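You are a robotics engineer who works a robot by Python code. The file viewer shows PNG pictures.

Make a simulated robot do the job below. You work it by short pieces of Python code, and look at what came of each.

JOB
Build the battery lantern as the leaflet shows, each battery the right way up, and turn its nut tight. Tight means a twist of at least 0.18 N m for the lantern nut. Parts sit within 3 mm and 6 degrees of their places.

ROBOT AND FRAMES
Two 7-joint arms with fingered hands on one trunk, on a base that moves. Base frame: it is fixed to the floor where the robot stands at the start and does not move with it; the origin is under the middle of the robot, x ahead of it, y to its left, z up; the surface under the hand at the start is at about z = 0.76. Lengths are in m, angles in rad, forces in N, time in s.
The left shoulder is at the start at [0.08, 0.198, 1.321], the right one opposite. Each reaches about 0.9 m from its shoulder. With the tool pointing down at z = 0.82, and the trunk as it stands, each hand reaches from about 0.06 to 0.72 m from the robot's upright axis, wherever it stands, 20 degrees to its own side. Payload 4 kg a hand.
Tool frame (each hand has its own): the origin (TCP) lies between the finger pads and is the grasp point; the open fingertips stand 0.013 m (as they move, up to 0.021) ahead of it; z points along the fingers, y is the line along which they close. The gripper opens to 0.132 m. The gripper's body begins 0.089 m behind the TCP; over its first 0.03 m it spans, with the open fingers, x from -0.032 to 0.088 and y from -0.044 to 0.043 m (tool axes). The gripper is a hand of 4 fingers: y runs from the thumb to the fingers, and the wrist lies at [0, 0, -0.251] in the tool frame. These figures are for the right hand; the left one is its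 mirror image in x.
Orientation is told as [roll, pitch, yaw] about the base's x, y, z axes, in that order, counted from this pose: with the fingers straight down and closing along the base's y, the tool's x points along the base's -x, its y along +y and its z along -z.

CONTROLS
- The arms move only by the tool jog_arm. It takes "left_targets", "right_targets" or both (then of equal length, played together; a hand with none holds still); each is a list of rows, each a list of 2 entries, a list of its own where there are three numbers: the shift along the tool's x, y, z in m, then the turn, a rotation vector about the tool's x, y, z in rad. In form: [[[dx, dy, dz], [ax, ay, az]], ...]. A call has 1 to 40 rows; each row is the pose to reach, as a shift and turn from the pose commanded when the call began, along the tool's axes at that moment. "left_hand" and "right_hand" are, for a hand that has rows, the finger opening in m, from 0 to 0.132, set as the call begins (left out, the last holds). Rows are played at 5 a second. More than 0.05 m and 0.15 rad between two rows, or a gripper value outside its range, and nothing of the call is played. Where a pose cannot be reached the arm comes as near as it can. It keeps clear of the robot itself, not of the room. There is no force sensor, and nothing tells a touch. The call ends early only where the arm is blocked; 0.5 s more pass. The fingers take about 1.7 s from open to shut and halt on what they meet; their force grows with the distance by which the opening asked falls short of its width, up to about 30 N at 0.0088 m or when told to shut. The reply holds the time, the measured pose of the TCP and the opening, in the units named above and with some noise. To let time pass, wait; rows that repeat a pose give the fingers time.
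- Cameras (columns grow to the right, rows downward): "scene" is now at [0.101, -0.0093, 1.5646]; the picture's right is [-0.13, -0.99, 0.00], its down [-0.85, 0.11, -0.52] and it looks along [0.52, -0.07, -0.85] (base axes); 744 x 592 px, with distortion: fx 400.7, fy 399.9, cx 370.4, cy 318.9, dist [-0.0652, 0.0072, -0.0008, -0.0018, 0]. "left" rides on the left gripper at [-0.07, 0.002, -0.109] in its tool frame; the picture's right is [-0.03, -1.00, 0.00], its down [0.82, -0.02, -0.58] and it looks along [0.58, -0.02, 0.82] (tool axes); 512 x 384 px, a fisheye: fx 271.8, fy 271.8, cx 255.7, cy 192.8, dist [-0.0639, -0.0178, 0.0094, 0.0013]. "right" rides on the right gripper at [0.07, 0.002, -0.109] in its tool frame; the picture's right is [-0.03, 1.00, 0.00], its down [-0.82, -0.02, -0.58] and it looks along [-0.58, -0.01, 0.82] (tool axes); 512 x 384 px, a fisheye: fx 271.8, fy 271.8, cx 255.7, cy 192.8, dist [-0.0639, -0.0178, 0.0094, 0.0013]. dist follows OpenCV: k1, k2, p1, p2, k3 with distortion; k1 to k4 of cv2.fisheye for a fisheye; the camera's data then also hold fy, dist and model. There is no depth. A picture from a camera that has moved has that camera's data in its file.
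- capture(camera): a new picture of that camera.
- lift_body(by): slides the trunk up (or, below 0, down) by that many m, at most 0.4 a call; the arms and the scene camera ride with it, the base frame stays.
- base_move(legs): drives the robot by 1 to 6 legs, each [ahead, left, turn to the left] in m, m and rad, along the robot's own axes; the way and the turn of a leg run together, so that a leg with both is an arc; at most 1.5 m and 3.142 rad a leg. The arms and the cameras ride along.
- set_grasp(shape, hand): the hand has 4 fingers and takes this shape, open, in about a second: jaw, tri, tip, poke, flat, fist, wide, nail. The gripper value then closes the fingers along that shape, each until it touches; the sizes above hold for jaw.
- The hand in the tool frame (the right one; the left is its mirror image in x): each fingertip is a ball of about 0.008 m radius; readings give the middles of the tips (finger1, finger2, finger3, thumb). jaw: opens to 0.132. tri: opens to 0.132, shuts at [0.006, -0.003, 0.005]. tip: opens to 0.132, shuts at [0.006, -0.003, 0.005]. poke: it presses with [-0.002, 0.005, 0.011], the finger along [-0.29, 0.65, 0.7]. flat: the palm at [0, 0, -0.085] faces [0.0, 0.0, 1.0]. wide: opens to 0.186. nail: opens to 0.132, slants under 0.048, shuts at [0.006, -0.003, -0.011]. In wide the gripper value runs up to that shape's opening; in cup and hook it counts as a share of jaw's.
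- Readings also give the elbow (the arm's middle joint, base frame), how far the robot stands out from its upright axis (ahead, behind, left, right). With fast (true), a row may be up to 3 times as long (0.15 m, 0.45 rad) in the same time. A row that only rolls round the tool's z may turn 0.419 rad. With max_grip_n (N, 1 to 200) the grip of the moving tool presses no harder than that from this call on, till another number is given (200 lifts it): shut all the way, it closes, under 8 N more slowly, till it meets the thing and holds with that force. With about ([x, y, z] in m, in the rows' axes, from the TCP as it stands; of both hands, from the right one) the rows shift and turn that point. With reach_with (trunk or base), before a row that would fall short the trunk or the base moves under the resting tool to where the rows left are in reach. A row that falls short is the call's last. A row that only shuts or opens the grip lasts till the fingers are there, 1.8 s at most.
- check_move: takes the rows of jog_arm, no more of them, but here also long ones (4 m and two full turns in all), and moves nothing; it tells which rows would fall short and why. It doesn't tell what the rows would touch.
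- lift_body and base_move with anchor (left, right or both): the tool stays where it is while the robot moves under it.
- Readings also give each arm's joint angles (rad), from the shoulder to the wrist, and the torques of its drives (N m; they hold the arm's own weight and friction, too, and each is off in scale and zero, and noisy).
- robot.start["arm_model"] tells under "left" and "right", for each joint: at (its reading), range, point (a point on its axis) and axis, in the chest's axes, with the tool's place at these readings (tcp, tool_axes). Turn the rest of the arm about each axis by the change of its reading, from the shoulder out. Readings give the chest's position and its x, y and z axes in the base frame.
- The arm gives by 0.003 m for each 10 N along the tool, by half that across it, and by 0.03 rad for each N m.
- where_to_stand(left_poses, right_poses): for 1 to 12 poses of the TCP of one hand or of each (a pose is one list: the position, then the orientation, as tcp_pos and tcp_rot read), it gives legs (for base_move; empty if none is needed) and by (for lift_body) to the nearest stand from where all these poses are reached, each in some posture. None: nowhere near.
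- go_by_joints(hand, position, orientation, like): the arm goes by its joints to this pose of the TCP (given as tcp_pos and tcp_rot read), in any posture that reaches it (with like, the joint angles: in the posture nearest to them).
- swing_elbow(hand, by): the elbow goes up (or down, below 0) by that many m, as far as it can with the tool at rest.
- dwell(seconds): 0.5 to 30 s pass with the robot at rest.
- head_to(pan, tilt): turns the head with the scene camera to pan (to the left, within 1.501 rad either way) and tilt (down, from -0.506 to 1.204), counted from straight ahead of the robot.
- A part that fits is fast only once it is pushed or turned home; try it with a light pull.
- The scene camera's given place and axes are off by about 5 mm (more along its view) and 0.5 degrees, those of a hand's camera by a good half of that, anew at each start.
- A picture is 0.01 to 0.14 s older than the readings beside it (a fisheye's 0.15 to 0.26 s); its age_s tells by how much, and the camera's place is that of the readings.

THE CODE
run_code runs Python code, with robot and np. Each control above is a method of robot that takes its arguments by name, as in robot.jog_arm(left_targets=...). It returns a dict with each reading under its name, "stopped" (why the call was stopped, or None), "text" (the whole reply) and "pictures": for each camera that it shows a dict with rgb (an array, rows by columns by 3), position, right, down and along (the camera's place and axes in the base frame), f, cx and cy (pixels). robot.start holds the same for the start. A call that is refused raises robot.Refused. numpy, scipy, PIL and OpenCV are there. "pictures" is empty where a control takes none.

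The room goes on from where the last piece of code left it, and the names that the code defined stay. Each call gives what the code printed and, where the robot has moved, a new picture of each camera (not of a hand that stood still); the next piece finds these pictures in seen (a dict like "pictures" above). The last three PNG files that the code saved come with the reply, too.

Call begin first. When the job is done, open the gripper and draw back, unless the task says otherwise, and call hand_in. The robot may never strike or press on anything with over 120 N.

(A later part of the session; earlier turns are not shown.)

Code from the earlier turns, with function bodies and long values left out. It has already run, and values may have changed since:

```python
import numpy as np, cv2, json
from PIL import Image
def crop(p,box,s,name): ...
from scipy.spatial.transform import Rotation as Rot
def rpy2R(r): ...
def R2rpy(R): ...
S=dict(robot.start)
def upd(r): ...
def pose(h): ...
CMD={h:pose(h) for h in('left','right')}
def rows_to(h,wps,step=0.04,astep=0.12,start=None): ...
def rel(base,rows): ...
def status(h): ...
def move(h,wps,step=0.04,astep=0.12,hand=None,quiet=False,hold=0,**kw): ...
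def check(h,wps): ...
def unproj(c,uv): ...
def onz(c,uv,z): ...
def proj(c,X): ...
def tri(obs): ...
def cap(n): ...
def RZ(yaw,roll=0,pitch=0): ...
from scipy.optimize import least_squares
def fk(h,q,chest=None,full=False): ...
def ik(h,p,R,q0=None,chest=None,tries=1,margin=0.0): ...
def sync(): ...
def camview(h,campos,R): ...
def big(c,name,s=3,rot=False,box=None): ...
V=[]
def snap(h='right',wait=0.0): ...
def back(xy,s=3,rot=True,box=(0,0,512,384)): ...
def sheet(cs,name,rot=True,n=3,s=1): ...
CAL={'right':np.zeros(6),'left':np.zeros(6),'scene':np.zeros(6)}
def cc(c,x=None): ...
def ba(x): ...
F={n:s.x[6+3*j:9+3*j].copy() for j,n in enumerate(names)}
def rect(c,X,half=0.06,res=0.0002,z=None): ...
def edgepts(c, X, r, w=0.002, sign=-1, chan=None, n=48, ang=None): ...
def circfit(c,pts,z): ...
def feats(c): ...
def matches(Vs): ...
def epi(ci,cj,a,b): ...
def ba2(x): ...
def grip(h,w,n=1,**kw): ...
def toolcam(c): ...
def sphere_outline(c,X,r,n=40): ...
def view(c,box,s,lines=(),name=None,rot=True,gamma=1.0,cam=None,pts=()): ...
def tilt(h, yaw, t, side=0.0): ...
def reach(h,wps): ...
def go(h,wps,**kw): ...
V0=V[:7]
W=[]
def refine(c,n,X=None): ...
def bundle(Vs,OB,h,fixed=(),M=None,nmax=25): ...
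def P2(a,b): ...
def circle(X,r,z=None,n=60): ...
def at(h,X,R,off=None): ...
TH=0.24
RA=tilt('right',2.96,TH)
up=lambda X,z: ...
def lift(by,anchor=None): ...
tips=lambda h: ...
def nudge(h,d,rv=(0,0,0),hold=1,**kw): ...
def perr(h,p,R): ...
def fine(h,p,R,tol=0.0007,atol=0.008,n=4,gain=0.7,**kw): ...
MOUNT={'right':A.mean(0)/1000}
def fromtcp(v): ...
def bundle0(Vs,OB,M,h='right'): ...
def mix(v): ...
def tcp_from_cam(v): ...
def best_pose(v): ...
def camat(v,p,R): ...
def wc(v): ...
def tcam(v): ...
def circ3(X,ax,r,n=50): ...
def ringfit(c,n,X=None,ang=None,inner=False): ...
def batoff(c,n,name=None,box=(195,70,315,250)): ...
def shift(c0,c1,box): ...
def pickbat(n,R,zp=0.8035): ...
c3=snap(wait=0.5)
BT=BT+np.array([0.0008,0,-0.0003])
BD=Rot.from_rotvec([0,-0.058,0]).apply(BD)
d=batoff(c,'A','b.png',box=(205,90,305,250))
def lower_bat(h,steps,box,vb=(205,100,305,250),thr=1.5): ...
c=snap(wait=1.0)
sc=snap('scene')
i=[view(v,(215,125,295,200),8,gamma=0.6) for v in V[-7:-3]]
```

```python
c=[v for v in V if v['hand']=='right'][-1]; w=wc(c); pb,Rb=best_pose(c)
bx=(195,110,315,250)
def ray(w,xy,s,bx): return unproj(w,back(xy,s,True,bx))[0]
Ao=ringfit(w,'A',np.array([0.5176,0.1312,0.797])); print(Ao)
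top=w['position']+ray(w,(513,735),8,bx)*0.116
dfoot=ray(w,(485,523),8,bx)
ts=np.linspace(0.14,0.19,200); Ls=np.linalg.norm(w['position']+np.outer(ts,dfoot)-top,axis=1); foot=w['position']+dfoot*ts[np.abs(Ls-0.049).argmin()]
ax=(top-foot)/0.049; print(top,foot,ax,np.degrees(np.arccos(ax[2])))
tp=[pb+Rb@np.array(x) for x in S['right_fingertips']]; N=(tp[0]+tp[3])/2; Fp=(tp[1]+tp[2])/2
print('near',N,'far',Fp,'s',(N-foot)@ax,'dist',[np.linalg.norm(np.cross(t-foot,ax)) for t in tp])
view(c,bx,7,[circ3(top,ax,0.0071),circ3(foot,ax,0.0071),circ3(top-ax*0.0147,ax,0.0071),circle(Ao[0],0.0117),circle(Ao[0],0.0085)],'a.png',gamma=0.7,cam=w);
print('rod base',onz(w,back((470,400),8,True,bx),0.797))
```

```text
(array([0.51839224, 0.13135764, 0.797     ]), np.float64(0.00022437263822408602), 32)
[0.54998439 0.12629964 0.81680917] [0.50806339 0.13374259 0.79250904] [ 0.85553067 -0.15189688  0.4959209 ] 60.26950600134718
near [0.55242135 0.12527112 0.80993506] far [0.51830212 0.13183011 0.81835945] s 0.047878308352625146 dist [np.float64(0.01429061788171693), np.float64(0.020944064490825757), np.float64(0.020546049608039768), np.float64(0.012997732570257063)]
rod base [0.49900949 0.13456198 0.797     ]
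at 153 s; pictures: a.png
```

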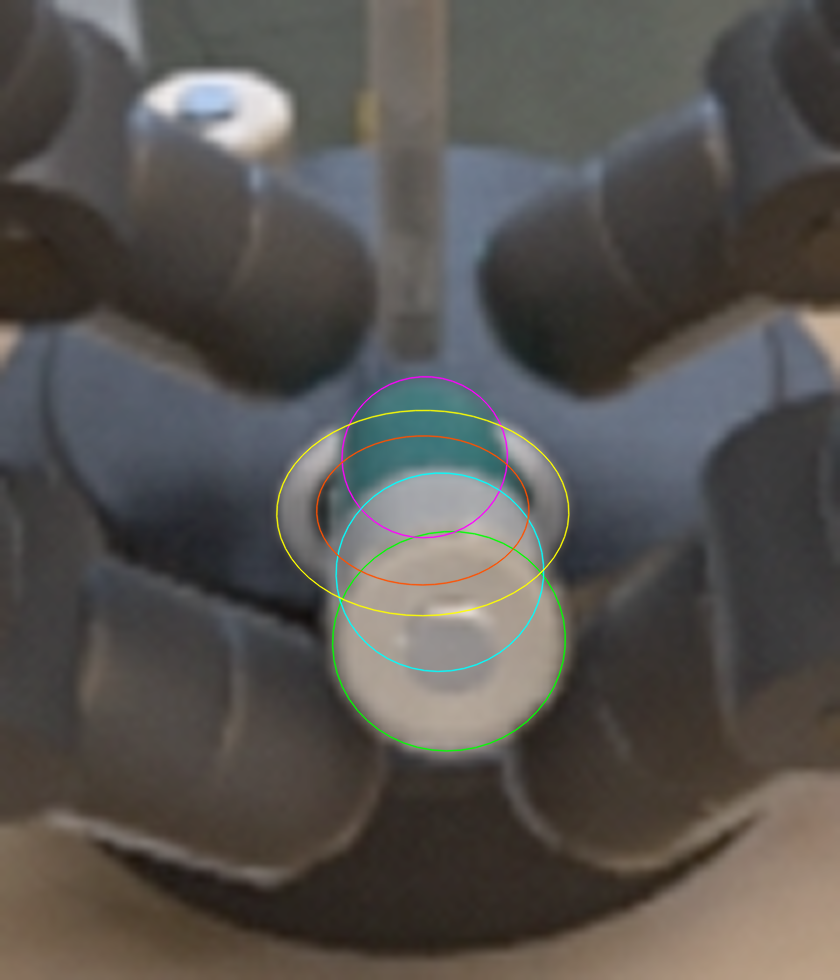

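```python
Wm=np.array([0.5181,0.1313,0.797]); u=np.array([0.986,-0.167,0])
Ncur=N.copy(); pc0=CMD['right'][0].copy(); Rc=CMD['right'][1]
def Narc(a,r): a=np.radians(a); return Wm+u*r*np.sin(a)+np.array([0,0,r*np.cos(a)])
def arcto(lst):
    go('right',[(pc0+Narc(a,r)-Ncur,Rc) for a,r in lst],step=0.002,quiet=True,hold=1)
    c=snap(wait=0.5); print(lst[-1],S['right_joint torques'],perr('right',*CMD['right']))
    return view(c,(200,105,310,245),4.5,gamma=0.7)
ims=[arcto([(66,0.0368),(62,0.0367),(58,0.0366)]),arcto([(54,0.0365),(50,0.0364)])]
Image.fromarray(np.hstack(ims)).save('a.png')
```

```text
(58, 0.0366) [0.23, 20.88, 10.13, 4.49, 0.32, 0.12, 0.05] (array([ 0.4,  1.8, -1.6]), array([-5., -4., -3.]))
(50, 0.0364) [0.37, 20.9, 10.07, 4.34, 0.24, 0.07, 0.01] (array([ 0.2,  1.2, -1.4]), array([-5., -4., -3.]))
at 157 s; pictures: scene, right, a.png
```

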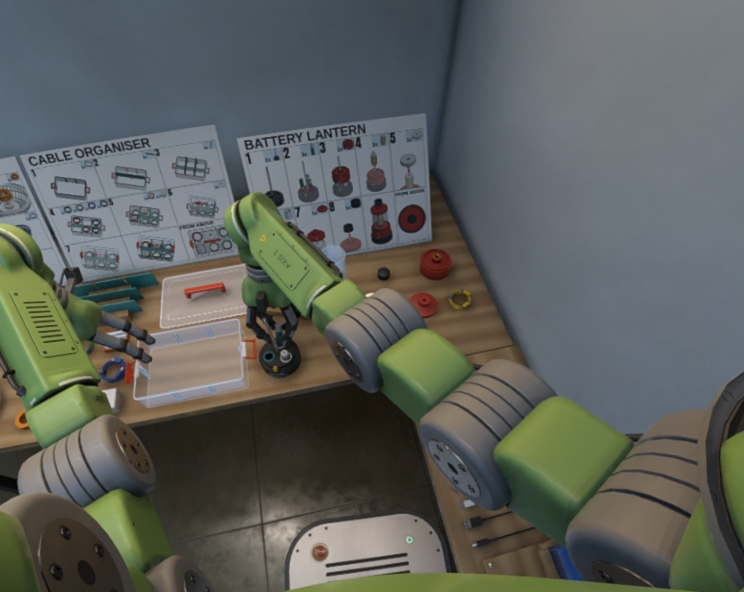

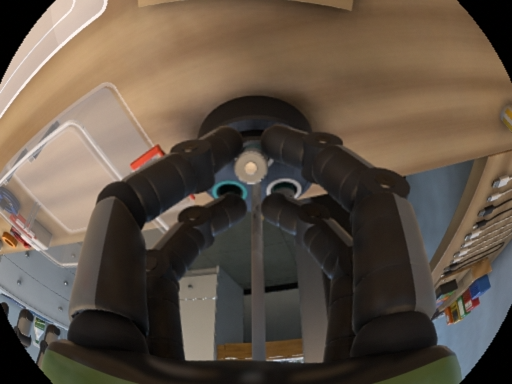

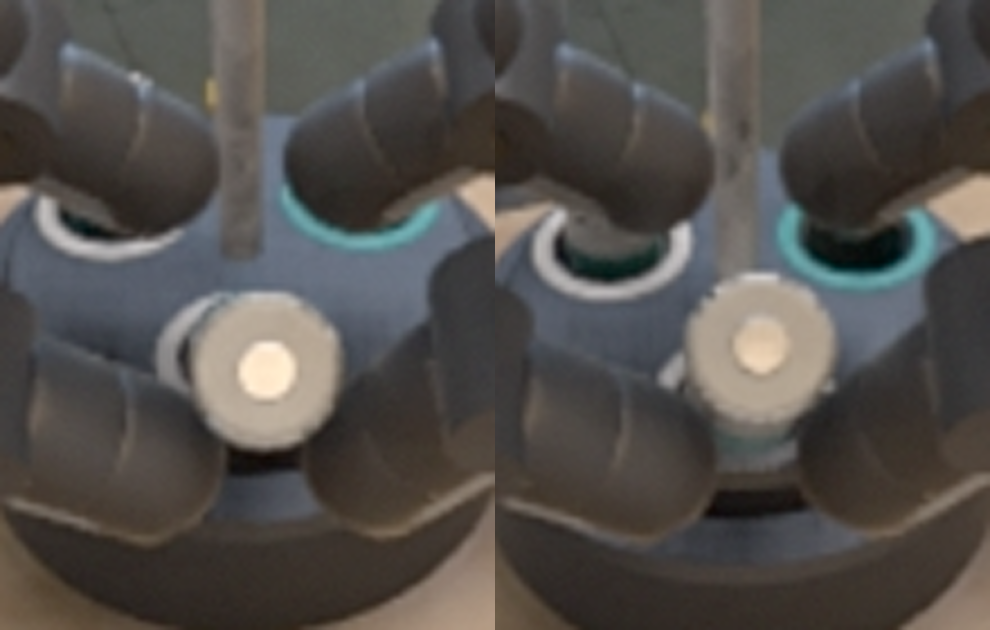

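```python
pc0=pc0+Rc[:,1]*0.0013
ims=[arcto([(46,0.0362),(42,0.036)]),arcto([(38,0.0355),(35,0.035)])]
Image.fromarray(np.hstack(ims)).save('a.png')
```

```text
(42, 0.036) [0.24, 20.55, 10.19, 4.5, 0.28, 0.1, 0.02] (array([-0.9, -0.1, -0.3]), array([-5., -4., -3.]))
(35, 0.035) [0.42, 20.29, 10.26, 4.24, 0.27, 0.09, 0.04] (array([0.2, 1.3, 0. ]), array([-5., -4., -3.]))
at 160 s; pictures: scene, right, a.png
```

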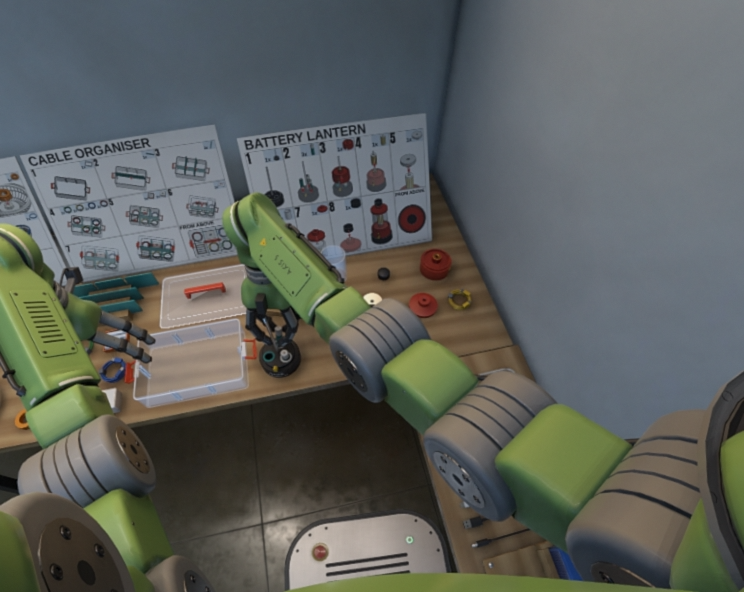

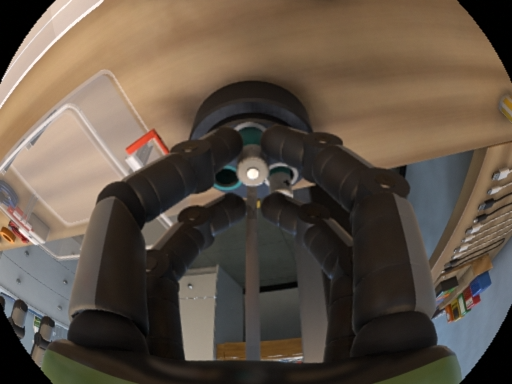

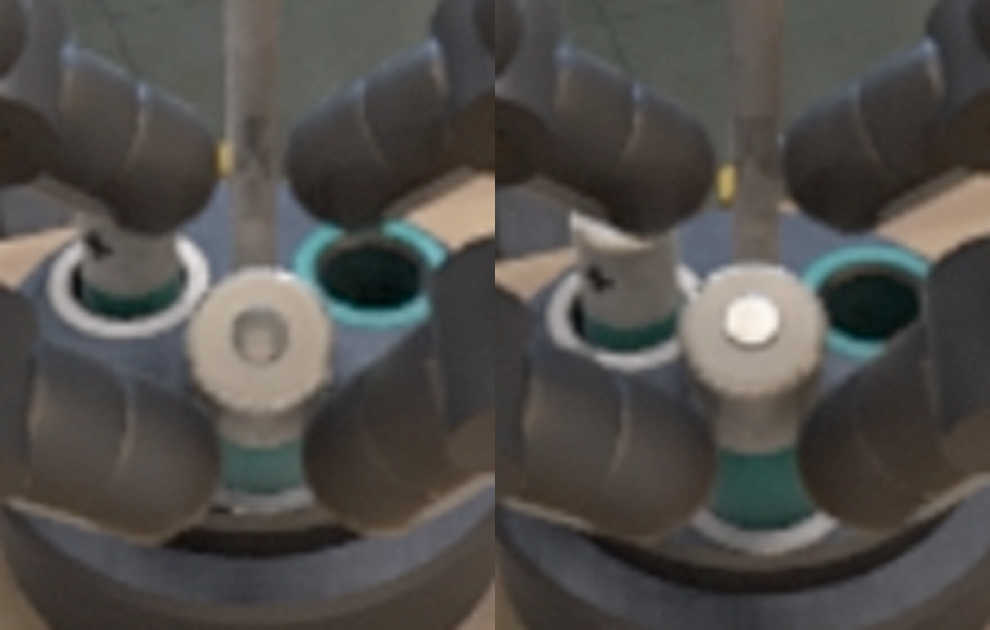

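```python
pc0=pc0-Rc[:,1]*0.0008
ims=[arcto([(32,0.0345),(30,0.034)]),arcto([(27,0.0335),(25,0.033)])]
Image.fromarray(np.hstack(ims)).save('a.png')
```

```text
(30, 0.034) [0.48, 20.18, 10.22, 4.32, 0.22, 0.09, 0.04] (array([-1.3,  0.1, -0.9]), array([-5., -4., -3.]))
(25, 0.033) [0.41, 20.13, 10.23, 4.39, 0.23, 0.1, 0.03] (array([-2.5,  0.8, -0.5]), array([-5., -4., -3.]))
at 163 s; pictures: scene, right, a.png
```

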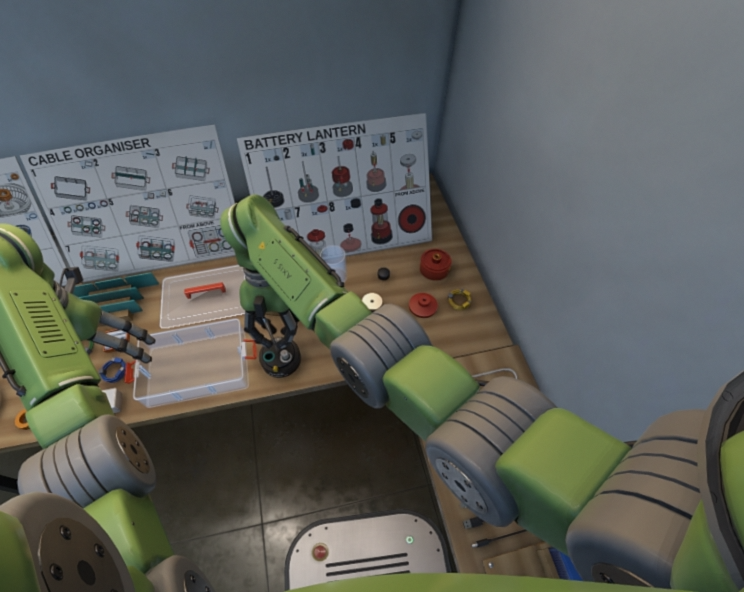

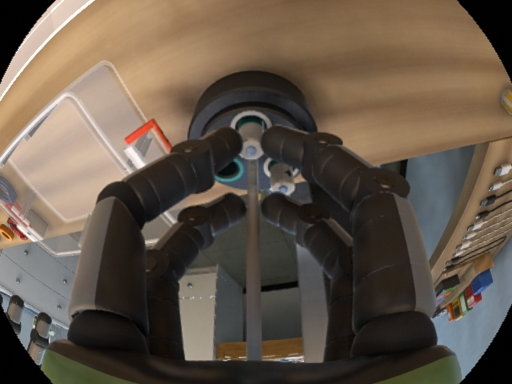

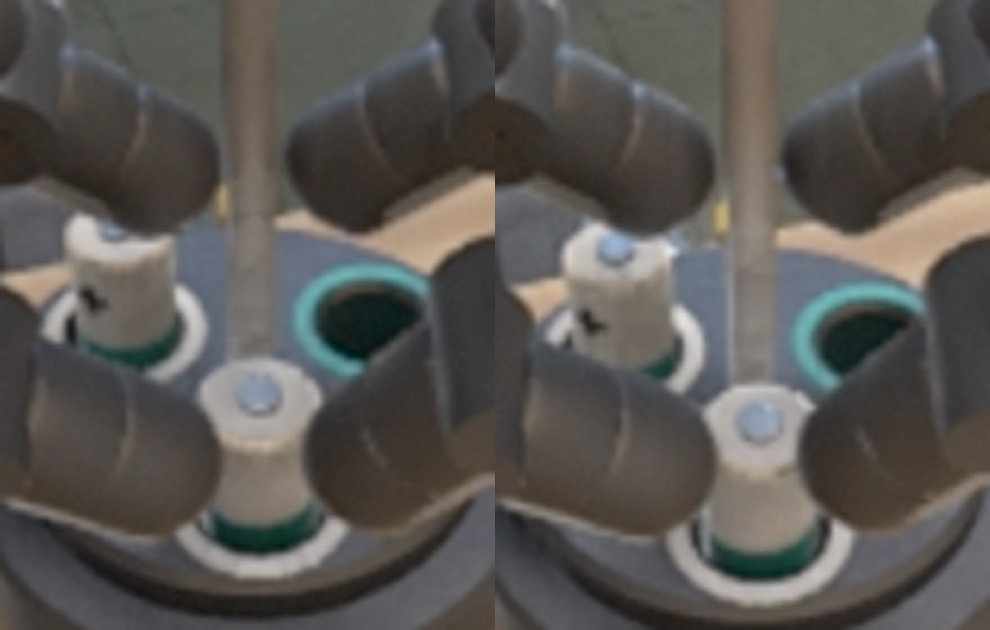

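```python
grip('right',0.028,3)
nudge('right',u*0.025+[0,0,0.015],step=0.008)
c=snap(wait=0.5); view(c,(185,80,325,230),5,name='a.png',gamma=0.7)
go('right',[at('right',np.array([0.535,0.122,0.885]),RA),at('right',np.array([0.575,0.06,0.90]),tilt('right',2.2,TH)),([0.56,-0.02,0.93],RZ(1.0)),([0.54,-0.10,0.95],RZ(0.3))])
lift(0.12)
```

```text
grip right 0.028 -> 0.0282 [[0.0182, 0.0213, 0.0056], [-0.0175, 0.0226, 0.0047], [-0.0182, -0.0216, 0.0055], [0.0185, -0.0212, 0.0052]] None
right pos [ 0.5388 -0.0998  0.9515] rot [ 0.002 -0.004  0.294] w 0.0282 q [-0.209, 0.091, 0.997, 0.983, 1.827, 2.883, 0.169] t 171.4
   err mm [-1.2  0.2  1.5] ang 0.007
lift None [0.0034, 0.0019, 1.4192] [-0.832, 0.008]
left pos [0.4703 0.4205 1.0311] rot [ 0.     0.002 -0.002] w 0.1321 q [0.52, -0.143, 1.342, 0.677, 2.234, 2.396, -2.997] t 173.4
right pos [ 0.5398 -0.0991  1.0699] rot [-0.001 -0.001  0.296] w 0.0282 q [-0.209, 0.08, 1.033, 0.951, 1.854, 2.855, 0.195] t 173.4
at 173 s; pictures: scene, right, left, a.png
```

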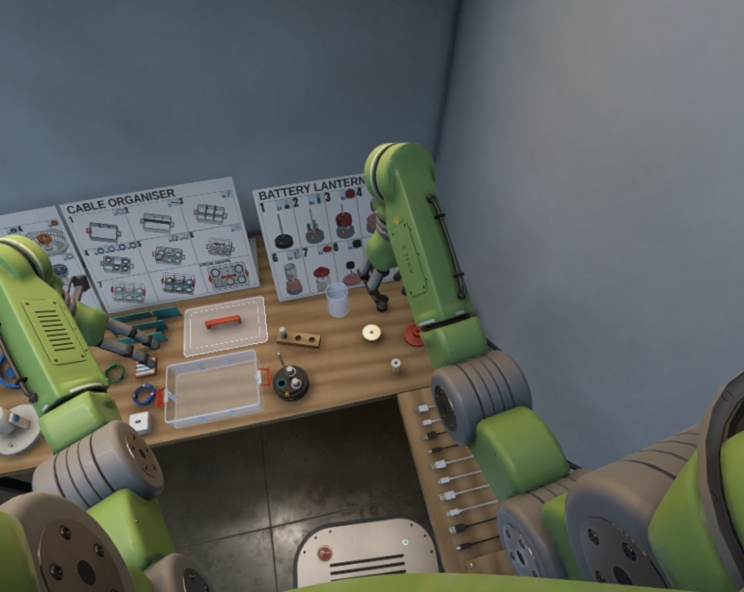

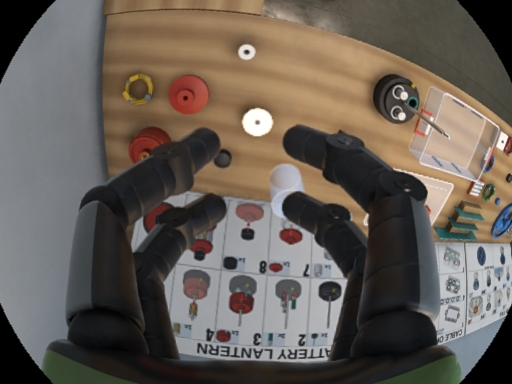

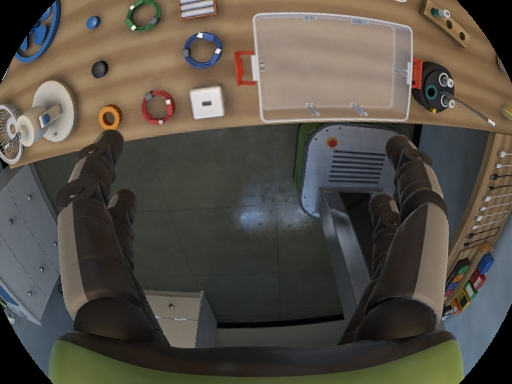

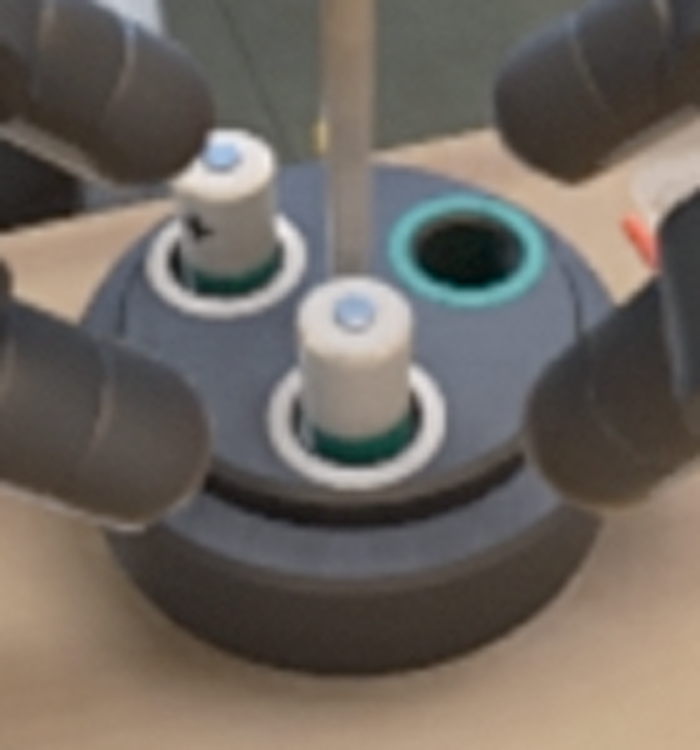

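```python
WL=[]
for p,R in [([0.52,0.25,1.0],RZ(0.7)),([0.52,0.22,0.99],RZ(1.57)),([0.50,0.20,0.99],RZ(2.4)),([0.50,0.15,1.0],RZ(3.14)),([0.50,0.24,0.95],tilt('left',2.9,0.35)),([0.52,0.25,0.90],tilt('left',2.7,0.7)),([0.50,0.26,0.96],tilt('left',2.6,0.2,-0.3)),([0.55,0.20,0.99],RZ(2.0))]:
    if reach('left',[(p,R)]):
        move('left',[(p,R)]); WL.append(snap('left',wait=0.5))
sheet(WL,'a.png')
```

```text
left pos [0.5206 0.2498 1.0008] rot [0.002 0.    0.702] w 0.1321 q [0.115, -0.126, 1.119, 0.894, 2.222, 2.409, -1.902] t 175.1
   err mm [ 0.6 -0.2  0.8] ang 0.003
left pos [0.522  0.2201 0.9915] rot [ 0.002 -0.003  1.578] w 0.1321 q [0.049, -0.068, 0.934, 1.058, 2.164, 2.485, -1.016] t 177.8
   err mm [2.  0.1 1.5] ang 0.009
left pos [0.5001 0.1999 0.9912] rot [0.    0.004 2.401] w 0.1321 q [0.007, -0.093, 0.826, 1.251, 2.066, 2.616, -0.253] t 180.5
   err mm [ 0.1 -0.1  1.2] ang 0.004
left pos [0.5029 0.1501 1.001 ] rot [-1.000e-03  4.000e-03 -3.137e+00] w 0.1321 q [-0.115, -0.037, 0.735, 1.318, 2.004, 2.684, 0.553] t 182.8
   err mm [2.9 0.1 1. ] ang 0.007
left pos [0.501  0.2396 0.9521] rot [0.004 0.355 2.905] w 0.1321 q [0.188, -0.19, 0.431, 1.705, 2.635, 1.984, 0.522] t 184.7
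   err mm [ 1.  -0.4  2.1] ang 0.007
left hand would fall short: row 1 (row 1: joint 5 at its end (1 is at the shoulder); short by 0.033 m and 0.244 rad; another posture of the arm reaches the last pose; with reach_with the robot looks for a place from which the rows are in reach)
left pos [0.5009 0.2616 0.962 ] rot [-0.3    0.199  2.604] w 0.1321 q [0.07, -0.213, 0.487, 1.693, 2.346, 1.998, 0.302] t 186.4
   err mm [0.9 1.6 2. ] ang 0.004
left pos [0.5501 0.1997 0.9907] rot [0.    0.004 2.   ] w 0.1321 q [0.007, 0.133, 0.67, 1.124, 2.173, 2.484, -0.545] t 188.7
   err mm [ 0.1 -0.3  0.7] ang 0.004
at 189 s; pictures: scene, left, a.png
```

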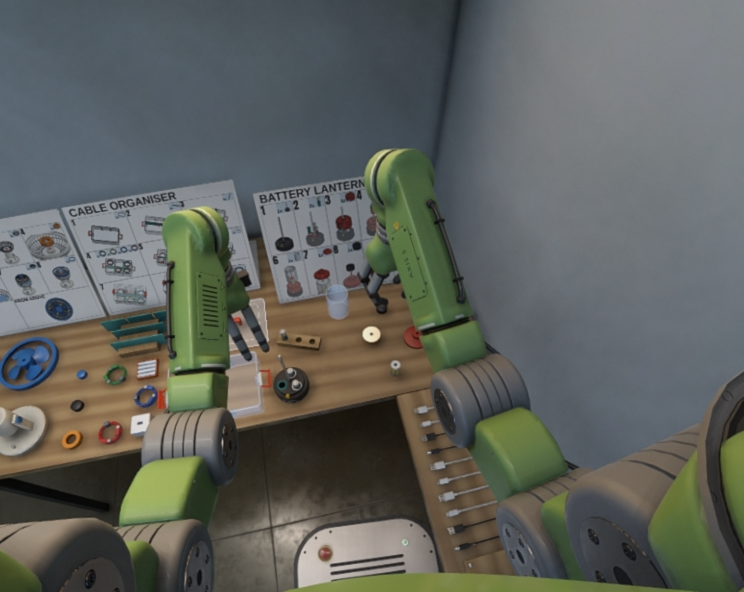

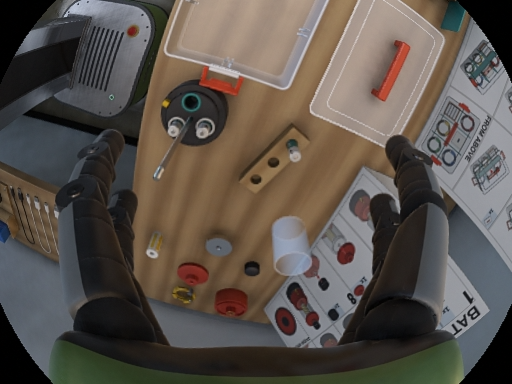

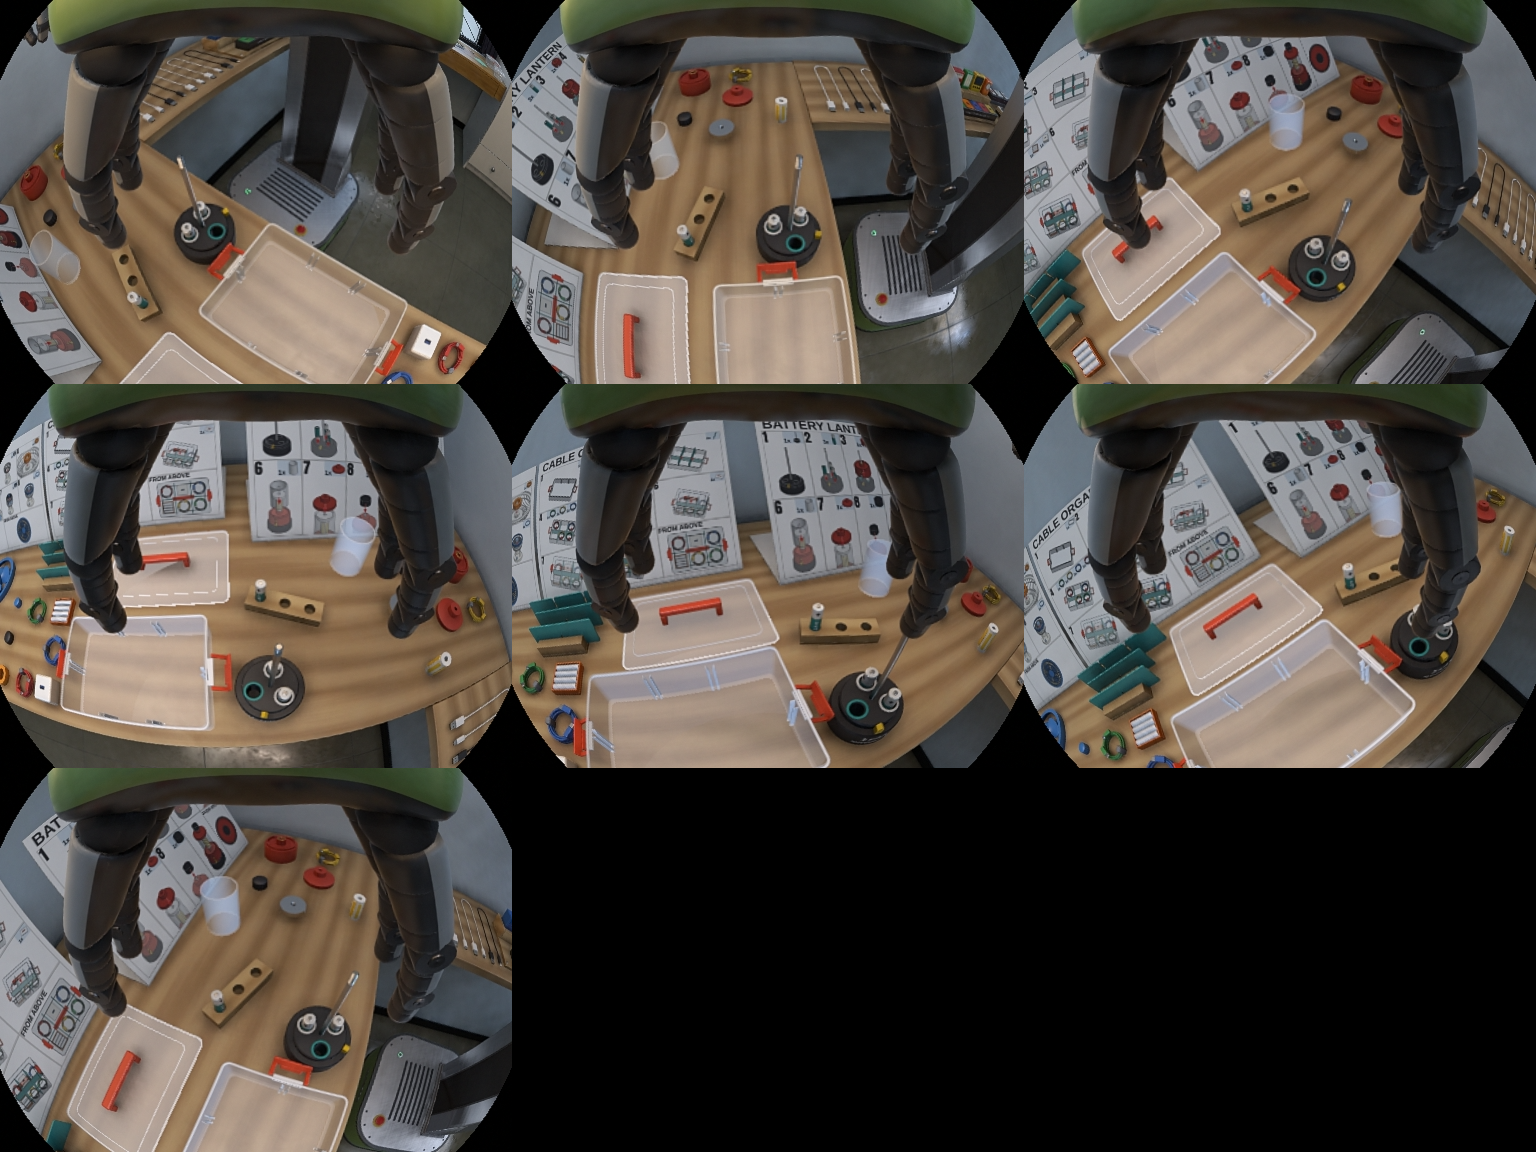

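```python
AL=[]
for v in WL:
    p,R=v['tcp']; Mx=np.stack([v['right'],v['down'],v['along']],1)
    AL.append(np.r_[R.T@(v['position']-p),Rot.from_matrix(R.T@Mx).as_rotvec()])
for cpic,hh in((robot.start['pictures']['left'],robot.start),):
    p,R=np.array(hh['left_tcp_pos']),rpy2R(hh['left_tcp_rot']); Mx=np.stack([cpic['right'],cpic['down'],cpic['along']],1)
    AL.append(np.r_[R.T@(cpic['position']-p),Rot.from_matrix(R.T@Mx).as_rotvec()])
MOUNT['left']=np.mean(AL,0); print(MOUNT['left'],np.std(AL,0))
pk=[dict(T=(216,232),b1=(133,298)),dict(T=(796,243),b1=(683,231),led=(782,101)),dict(T=(1317,276),b1=(1245,194)),dict(T=(253,690),b1=(261,584),led=(446,658)),dict(T=(858,709),b1=(819,608),led=(994,628)),dict(T=(1417,646),b1=(1347,568),led=(1510,530)),dict(T=(321,1049),b1=(216,996),led=(360,899))]
OL=[]
for v,d in zip(WL,pk):
    w=wc(v);o={}
    for n,(a,b) in d.items():
        uv=(511-a%512,383-b%384); X=onz(w,uv,F[n][2]); r=refine(w,n,X)
        if r is None: continue
        print(n,((r[0]-F[n])[:2]*1000).round(1),round(r[1]*1000,1),round(r[2]*1000,2),end=' | ')
        if r[2]<0.0004 and n!='led': o[n]=proj(w,r[0])
    print(); OL.append(o)
BL=[fromtcp(dict(v,tcp=best_pose(v))) for v in WL]; BR=[fromtcp(dict(v,tcp=best_pose(v))) for v in (V0[0],V0[1],V0[2],V0[4],W[1],W[2])]
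def matches2(Vs,thr=6):
    FE=[feats(v) for v in Vs]; M=[]; bf=cv2.BFMatcher()
    for i in range(len(BL)):
        for j in range(i+1,len(Vs)):
            ci,cj=cc(Vs[i]),cc(Vs[j])
            mm=[a for a,b in bf.knnMatch(FE[i][1],FE[j][1],k=2) if a.distance<0.65*b.distance]
            if not mm: continue
            a=FE[i][0][[m.queryIdx for m in mm]];b=FE[j][0][[m.trainIdx for m in mm]]
            ok=np.linalg.norm(a-b,axis=1)>10; a,b=a[ok],b[ok]
            if len(a)<1: continue
            ok=np.abs(epi(ci,cj,a,b))<thr
            if ok.sum()>8: k=np.random.permutation(ok.sum())[:30]; M.append((i,j,a[ok][k],b[ok][k]))
    return M
ML=matches2(BL+BR); print(len(ML))
CR=[cc(v) for v in BR]
def f(x):
    cs=[cc(v,x[:6]) for v in BL]+CR; res=[]
    for i,o in enumerate(OL):
        for n,uv in o.items(): res.append(proj(cs[i],x[6:9] if n=='T' else x[9:12])-uv)
    f.n1=sum(len(r) for r in res)
    for i,j,a,b in ML: res.append(0.25*epi(cs[i],cs[j],a,b))
    return np.r_[np.concatenate(res),x[:3]/0.003*.5,x[3:6]/0.005*.5,(x[8]-0.7972)/0.0005,(x[9:12]-F['b1'])/0.002]
s=least_squares(f,np.r_[np.zeros(6),F['T'],F['b1']],x_scale=0.001,loss='soft_l1',f_scale=0.5,max_nfev=15)
print(s.x.round(4),np.sqrt(np.mean(s.fun[:f.n1]**2)),np.median(np.abs(s.fun[f.n1:]))/0.25,F['T'],F['b1'])
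CAL['left']=s.x[:6].copy()
grip('left',0.03,3); c=snap('left',wait=1.0); tc=tcam(c)
view(c,(150,100,370,250),5,[sphere_outline(tc,np.array(x),0.008) for x in S['left_fingertips']],'a.png',cam=tc,gamma=0.6);
```

```text
[-6.95933640e-02  1.52384737e-03 -1.07444057e-01 -4.77915829e-01
  4.89927904e-01 -1.54201178e+00] [0.00056828 0.000945   0.00039876 0.00084466 0.00122747 0.00130854]
T [-2.  -0.5] 12.2 0.14 | b1 [0.  1.2] 7.1 0.19 | 
T [-2.4 -1.3] 12.0 0.1 | b1 [-1.   0.3] 6.8 0.21 | led [-1.3 -1.1] 11.3 0.29 | 
T [-2.4 -2.6] 12.0 0.08 | b1 [-0.5 -0.7] 7.1 0.23 | 
T [-1.3 -2.3] 11.9 0.03 | b1 [ 0.2 -0.6] 6.8 0.09 | led [ 0.4 -2.2] 11.2 0.09 | 
T [-2.3 -3.6] 11.9 0.02 | b1 [ 0. -2.] 7.2 0.28 | led [ 0.1 -6.6] 11.3 0.2 | 
T [-2.3 -2.9] 11.9 0.09 | b1 [ 0.6 -1.5] 7.0 0.38 | led [ 0.2 -6.6] 11.3 0.3 | 
T [-3.8 -2.7] 11.9 0.09 | b1 [-2.6 -1. ] 6.9 0.21 | led [-3.1 -3. ] 11.3 0.43 | 
57
[ 8.000e-04 -5.000e-04  1.600e-03 -3.000e-04  5.000e-04  4.200e-03
  4.911e-01  1.544e-01  7.972e-01  6.301e-01  1.491e-01  8.111e-01] 0.35526249775290963 0.2634939006884568 [0.4924999  0.15572636 0.79734103] [0.63041746 0.14900444 0.81085541]
grip left 0.03 -> 0.0308 [[-0.0181, 0.0223, 0.0049], [0.0188, 0.0231, 0.0051], [0.0188, -0.023, 0.0051], [-0.0177, -0.0229, 0.005]] None
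at 193 s; pictures: scene, left, a.png
```

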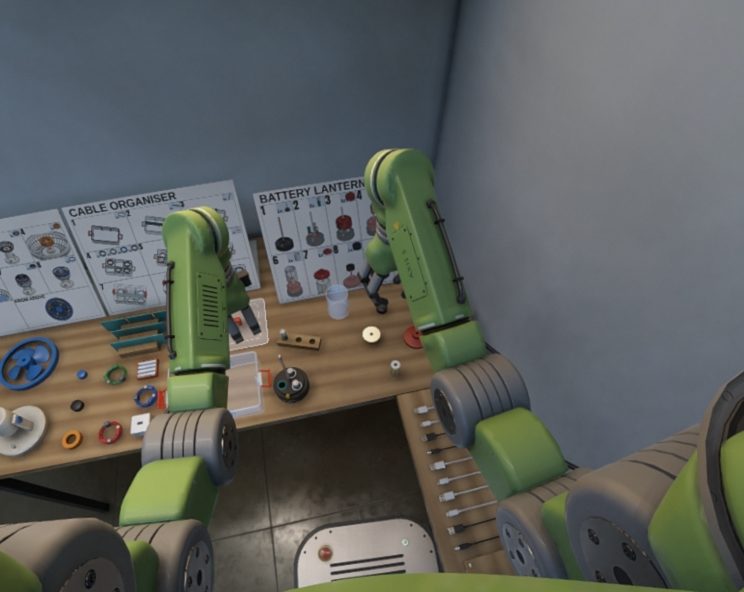

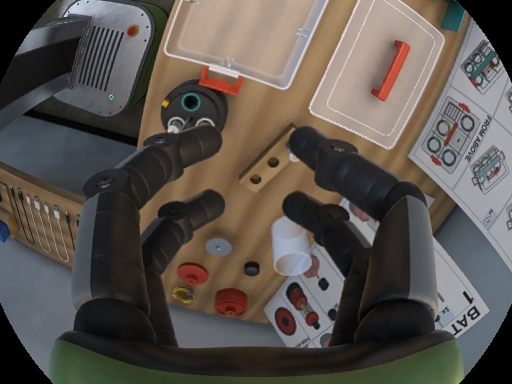

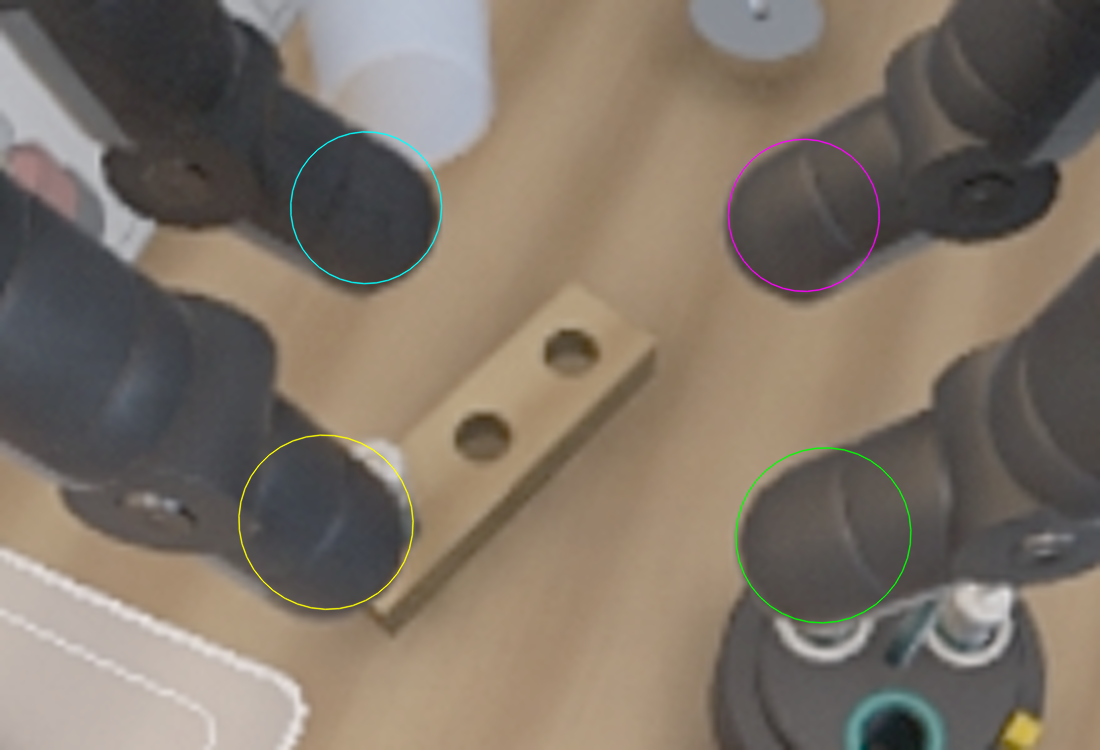

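```python
F['T']=np.array([0.4911,0.1544,0.7972])
def chest_at(z): return (np.array([S['chest position'][0],S['chest position'][1],z]),np.array(S['chest axes']).T)
psi=0.80; AL_=np.radians(60)
Rk=tilt('right',np.pi+psi,-AL_); print(Rk.round(2))
pk_,_=at('right',up(F['b1'],0.803),Rk)
for cz in(1.2,1.25,1.3):
    q,e=ik('right',pk_,Rk,q0=[-0.45,-0.3,0.3,1.2,2.3,0.6,-2.0],chest=chest_at(cz)); p,R,pts=fk('right',q,chest_at(cz),True)
    print(cz,q.round(2),round(e,4),'elbow',pts[3].round(3),'wrist',pts[5].round(3))
ph=0.3
def Rhand(ph,el):  # right tool heading ph, raised by el, camera below
    return tilt('right',ph,np.pi/2+el)
Rh=Rhand(ph,np.radians(16)); dR=Rk.T@np.array([0,0,-1.]); print(dR,Rh@dR)
Xh=np.array([0.60,0.0,0.97])
for cz in(1.33,1.38):
    q,e=ik('right',*at('right',Xh,Rh),q0=[-0.3,-0.3,0.3,1.0,-1.4,1.0,-2.0],chest=chest_at(cz)); p,R,pts=fk('right',q,chest_at(cz),True)
    print(cz,q.round(2),round(e,4),'elbow',pts[3].round(3),'wrist',pts[5].round(3))
    q,e=ik('left',*at('left',Xh+Rh@dR*0.034,RZ(np.pi+ph)),chest=chest_at(cz)); print(q.round(2),round(e,4))
w=wc(V0[0]); print('rim',[onz(w,back(a,1),0.813).round(3) for a in[(158,370),(162,315),(168,262)]])
```

```text
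[[ 0.35  0.72  0.6 ]
 [ 0.36 -0.7   0.62]
 [ 0.87  0.   -0.5 ]]
1.2 [-0.58  0.43 -0.21  1.73  2.86  1.13 -2.01] 0.0562 elbow [ 0.201 -0.118  0.891] wrist [0.449 0.046 0.97 ]
1.25 [-0.61  0.4  -0.21  1.59  2.86  0.91 -1.88] 0.0639 elbow [ 0.191 -0.12   0.937] wrist [0.442 0.054 0.965]
1.3 [-0.6   0.    1.11  0.03  2.86  0.07 -1.43] 0.0619 elbow [ 0.22  -0.101  1.09 ] wrist [0.436 0.049 0.932]
[-0.8660254  0.         0.5      ] [0.23111681 0.07149281 0.97029573]
1.33 [-0.41 -0.26  0.54  0.95 -0.01  0.72 -1.93] 0.0 elbow [ 0.117 -0.181  1.017] wrist [ 0.37  -0.071  0.882]
[-0.38  0.6   0.49  0.97  1.84  2.86  0.95] 0.0
1.38 [-0.41 -0.09  0.37  0.8  -0.1   0.92 -1.95] 0.0 elbow [ 0.141 -0.171  1.061] wrist [ 0.37  -0.071  0.882]
[-0.38  0.61  0.31  1.05  2.07  2.61  1.18] 0.0
rim [array([0.445, 0.195, 0.813]), array([0.513, 0.199, 0.813]), array([0.578, 0.203, 0.813])]
at 193 s; pictures: none, as the robot has not moved
```

```python
for cz in(1.22,1.28,1.34):
    for q7 in(-2,0,2):
        q,e=ik('right',pk_,Rk,q0=[-0.45,-0.1,0.3,1.2,0.8,-0.8,q7],chest=chest_at(cz)); p,R,pts=fk('right',q,chest_at(cz),True)
        if e<0.001: print(cz,q.round(2),round(e,4),'elbow',pts[3].round(3),'wrist',pts[5].round(3)); break
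qa=np.array(S['right_joint angles'])
Pt=np.array([0.60,0.0,1.08])
for q7 in(-2,0,2):
    qb,e=ik('right',Pt,Rk,q0=[-0.3,-0.3,0.8,1.2,0.8,-0.8,q7]); print(qb.round(2),e)
    if e<0.001: break
for t in np.linspace(0,1,9):
    p,R,pts=fk('right',qa+(qb-qa)*t,full=True); print(p.round(3),R[:,2].round(2),pts[5].round(3))
```

```text
1.22 [-0.45 -0.12  1.11  0.55  0.74 -0.69  1.09] 0.0 elbow [ 0.209 -0.135  0.992] wrist [ 0.483 -0.003  0.946]
1.28 [-0.45  0.    1.19  0.03  1.1  -0.42  0.54] 0.0 elbow [ 0.235 -0.123  1.083] wrist [ 0.483 -0.003  0.946]
1.34 [-0.45  0.17  0.88  0.03  1.47 -0.36  0.11] 0.0 elbow [ 0.255 -0.113  1.122] wrist [ 0.483 -0.003  0.946]
[-0.11 -0.63  1.64  0.59  1.09 -1.    0.83] 2.10775784293791e-05
[ 0.538 -0.099  1.072] [ 0.  0. -1.] [ 0.537 -0.099  1.323]
[ 0.576 -0.213  1.082] [ 0.19 -0.42 -0.89] [ 0.529 -0.107  1.305]
[ 0.62  -0.291  1.138] [ 0.4  -0.7  -0.59] [ 0.52  -0.115  1.287]
[ 0.664 -0.312  1.213] [ 0.61 -0.76 -0.23] [ 0.51  -0.122  1.271]
[ 0.703 -0.274  1.275] [ 0.81 -0.58  0.08] [ 0.499 -0.129  1.255]
[ 0.726 -0.194  1.294] [ 0.95 -0.23  0.21] [ 0.487 -0.136  1.241]
[ 0.721 -0.101  1.261] [0.98 0.17 0.13] [ 0.475 -0.143  1.228]
[ 0.679 -0.028  1.181] [ 0.86  0.49 -0.14] [ 0.462 -0.15   1.216]
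[ 0.6  -0.    1.08] [ 0.6   0.62 -0.5 ] [ 0.448 -0.156  1.206]
at 193 s; pictures: none, as the robot has not moved
```

```python
go('left',[([0.56,0.30,1.07],RZ(2.4)),([0.55,0.44,1.09],RZ(2.8))])
go('right',[([0.56,0.04,1.07],RZ(0.3))])
qa=np.array(S['right_joint angles'])
Pt=np.array([0.63,0.12,1.06])
qb,e=ik('right',Pt,Rk,q0=[-0.4,-0.3,1.2,0.6,1.0,-0.8,0.8]); print(qb.round(2),e)
for t in np.linspace(0,1,9):
    p,R,pts=fk('right',qa+(qb-qa)*t,full=True); print(p.round(3),R[:,2].round(2),pts[5].round(3))
```

```text
left pos [0.55   0.4402 1.0913] rot [ 0.003 -0.004  2.804] w 0.0309 q [0.478, 0.38, 0.843, 0.763, 2.049, 2.634, -0.337] t 195.1
   err mm [0.  0.2 1.3] ang 0.006
right pos [0.5583 0.0401 1.071 ] rot [-0.001  0.002  0.303] w 0.0282 q [-0.463, 0.417, 0.707, 0.841, 2.096, 2.574, 0.686] t 196.6
   err mm [-1.7  0.1  1. ] ang 0.004
[-0.39 -0.25  1.3   0.54  0.8  -0.78  1.06] 4.04487175954298e-06
[0.557 0.039 1.07 ] [ 0. -0. -1.] [0.557 0.04  1.322]
[ 0.631 -0.052  1.078] [ 0.32 -0.33 -0.89] [0.551 0.031 1.301]
[ 0.694 -0.111  1.131] [ 0.6  -0.53 -0.6 ] [0.543 0.022 1.281]
[ 0.738 -0.122  1.203] [ 0.81 -0.53 -0.24] [0.534 0.012 1.262]
[ 0.761 -0.082  1.262] [ 0.94 -0.34  0.07] [0.525 0.003 1.245]
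[ 0.76  -0.008  1.28 ] [ 0.98 -0.    0.21] [ 0.514 -0.007  1.228]
[0.737 0.07  1.246] [0.93 0.35 0.13] [ 0.503 -0.017  1.213]
[0.692 0.121 1.164] [ 0.8   0.59 -0.14] [ 0.491 -0.026  1.199]
[0.63 0.12 1.06] [ 0.6   0.62 -0.5 ] [ 0.478 -0.036  1.186]
at 197 s; pictures: scene, right, left
```

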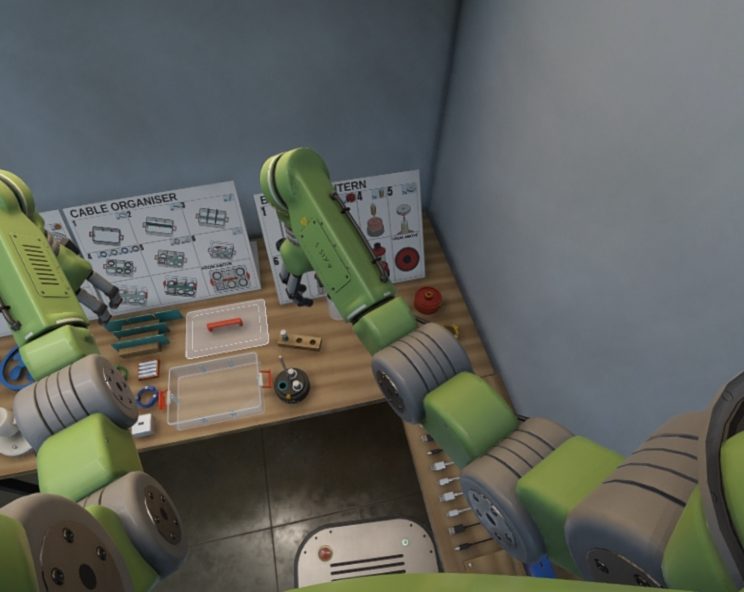

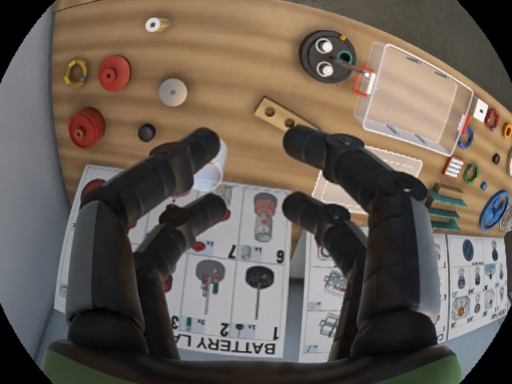

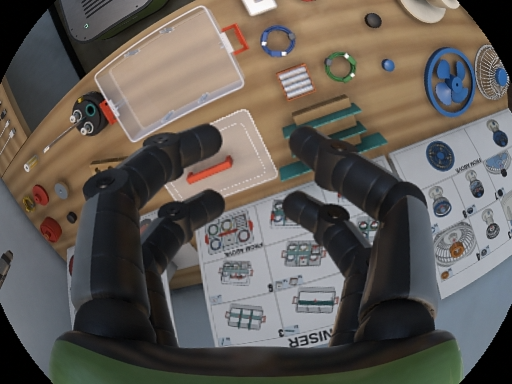

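```python
try:
    r=upd(robot.go_by_joints(hand='right',position=Pt.tolist(),orientation=R2rpy(Rk).tolist(),like=qb.tolist())); print(r['text'])
except robot.Refused as e: print('refused',e)
sync()
```

```text
t: 200.7
left_tcp_pos: [0.5497, 0.4418, 1.0905]
left_tcp_rot: [0.003, -0.004, 2.802]
left_width: 0.0309
left_shape: jaw
left_fingertips: [[-0.0181, 0.0223, 0.0049], [0.0188, 0.0231, 0.0051], [0.0188, -0.023, 0.0051], [-0.0177, -0.0229, 0.005]]
left_joint angles: [0.478, 0.377, 0.859, 0.744, 2.066, 2.613, -0.321]
left_joint torques: [0.25, 16.58, 12.73, 6.03, -0.09, -0.14, 0.01]
left_elbow: [0.2834, 0.304, 1.258]
right_tcp_pos: [0.629, 0.1199, 1.0591]
right_tcp_rot: [0.004, 1.047, -2.341]
right_width: 0.0283
right_shape: jaw
right_fingertips: [[0.018, 0.0215, 0.0044], [-0.0175, 0.0226, 0.0047], [-0.0182, -0.0216, 0.0055], [0.0185, -0.0212, 0.0052]]
right_joint angles: [-0.387, -0.258, 1.302, 0.545, 0.792, -0.773, 1.068]
right_joint torques: [0.41, 12.34, 11.34, 5.06, 0.49, 0.61, 0.08]
right_elbow: [0.1914, -0.1516, 1.2137]
trunk travel left (down, up): [-0.839, 0.001]
robot x, y, heading: [0.0013, -0.004, 0.002]
stands out: [0.671, 0.275, 0.511, 0.284]
chest position: [0.0033, 0.0005, 1.4323]
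chest axes: [[1.0, 0.0, -0.0025], [0.0, 1.0, -0.0012], [0.0025, 0.0012, 1.0]]
head pan, tilt: [-0.129, 1.019]
at 201 s; pictures: scene, right
```

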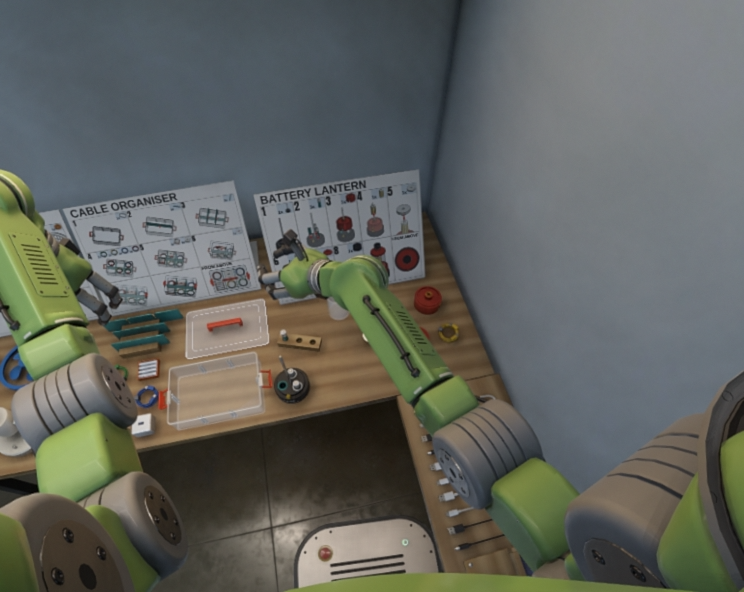

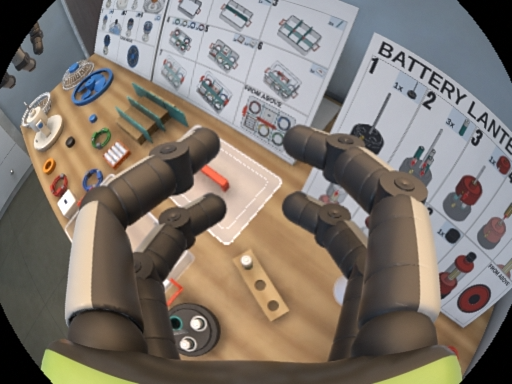

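```python
lift(-0.15)
fine('right',*at('right',up(F['b1'],0.85),Rk),n=1,step=0.02)
c=snap(wait=0.5); print(refine(wc(c),'b1'),F['b1'])
p,R=pose('right'); print('rod top in tool',R.T@(F['rod']-p),'rod mid',R.T@(up(F['rod'],0.86)-p))
print(check('right',[at('right',up(F['b1'],0.803),Rk)]))
```

```text
lift None [0.0036, 0.0015, 1.2831] [-0.689, 0.151]
left pos [0.5491 0.4408 0.9414] rot [ 2.000e-03 -2.000e-03  2.802e+00] w 0.0309 q [0.478, 0.377, 0.866, 0.737, 2.065, 2.613, -0.321] t 203.2
right pos [0.63   0.1199 0.9111] rot [ 0.004  1.047 -2.341] w 0.0283 q [-0.386, -0.253, 1.286, 0.565, 0.789, -0.784, 1.082] t 203.2
right fine err [-0.4 -0.1  0.4] [-2.  1.  4.] q [-0.447, -0.106, 1.112, 0.487, 0.775, -0.646, 1.018] n 0
(array([0.63075257, 0.1495714 , 0.81085541]), np.float64(0.006885281705710097), np.float64(0.00015403767514902402), 48) [0.63041746 0.14900444 0.81085541]
rod top in tool [-0.00064043 -0.08431878 -0.12143547] rod mid [-0.05963694 -0.08438725 -0.0872008 ]
every row is in reach
right fingertips at the last pose, as now bent (base frame): [[0.659, 0.147, 0.834], [0.647, 0.135, 0.803], [0.615, 0.165, 0.803], [0.628, 0.178, 0.834]]
at 205 s; pictures: scene, right, left
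```

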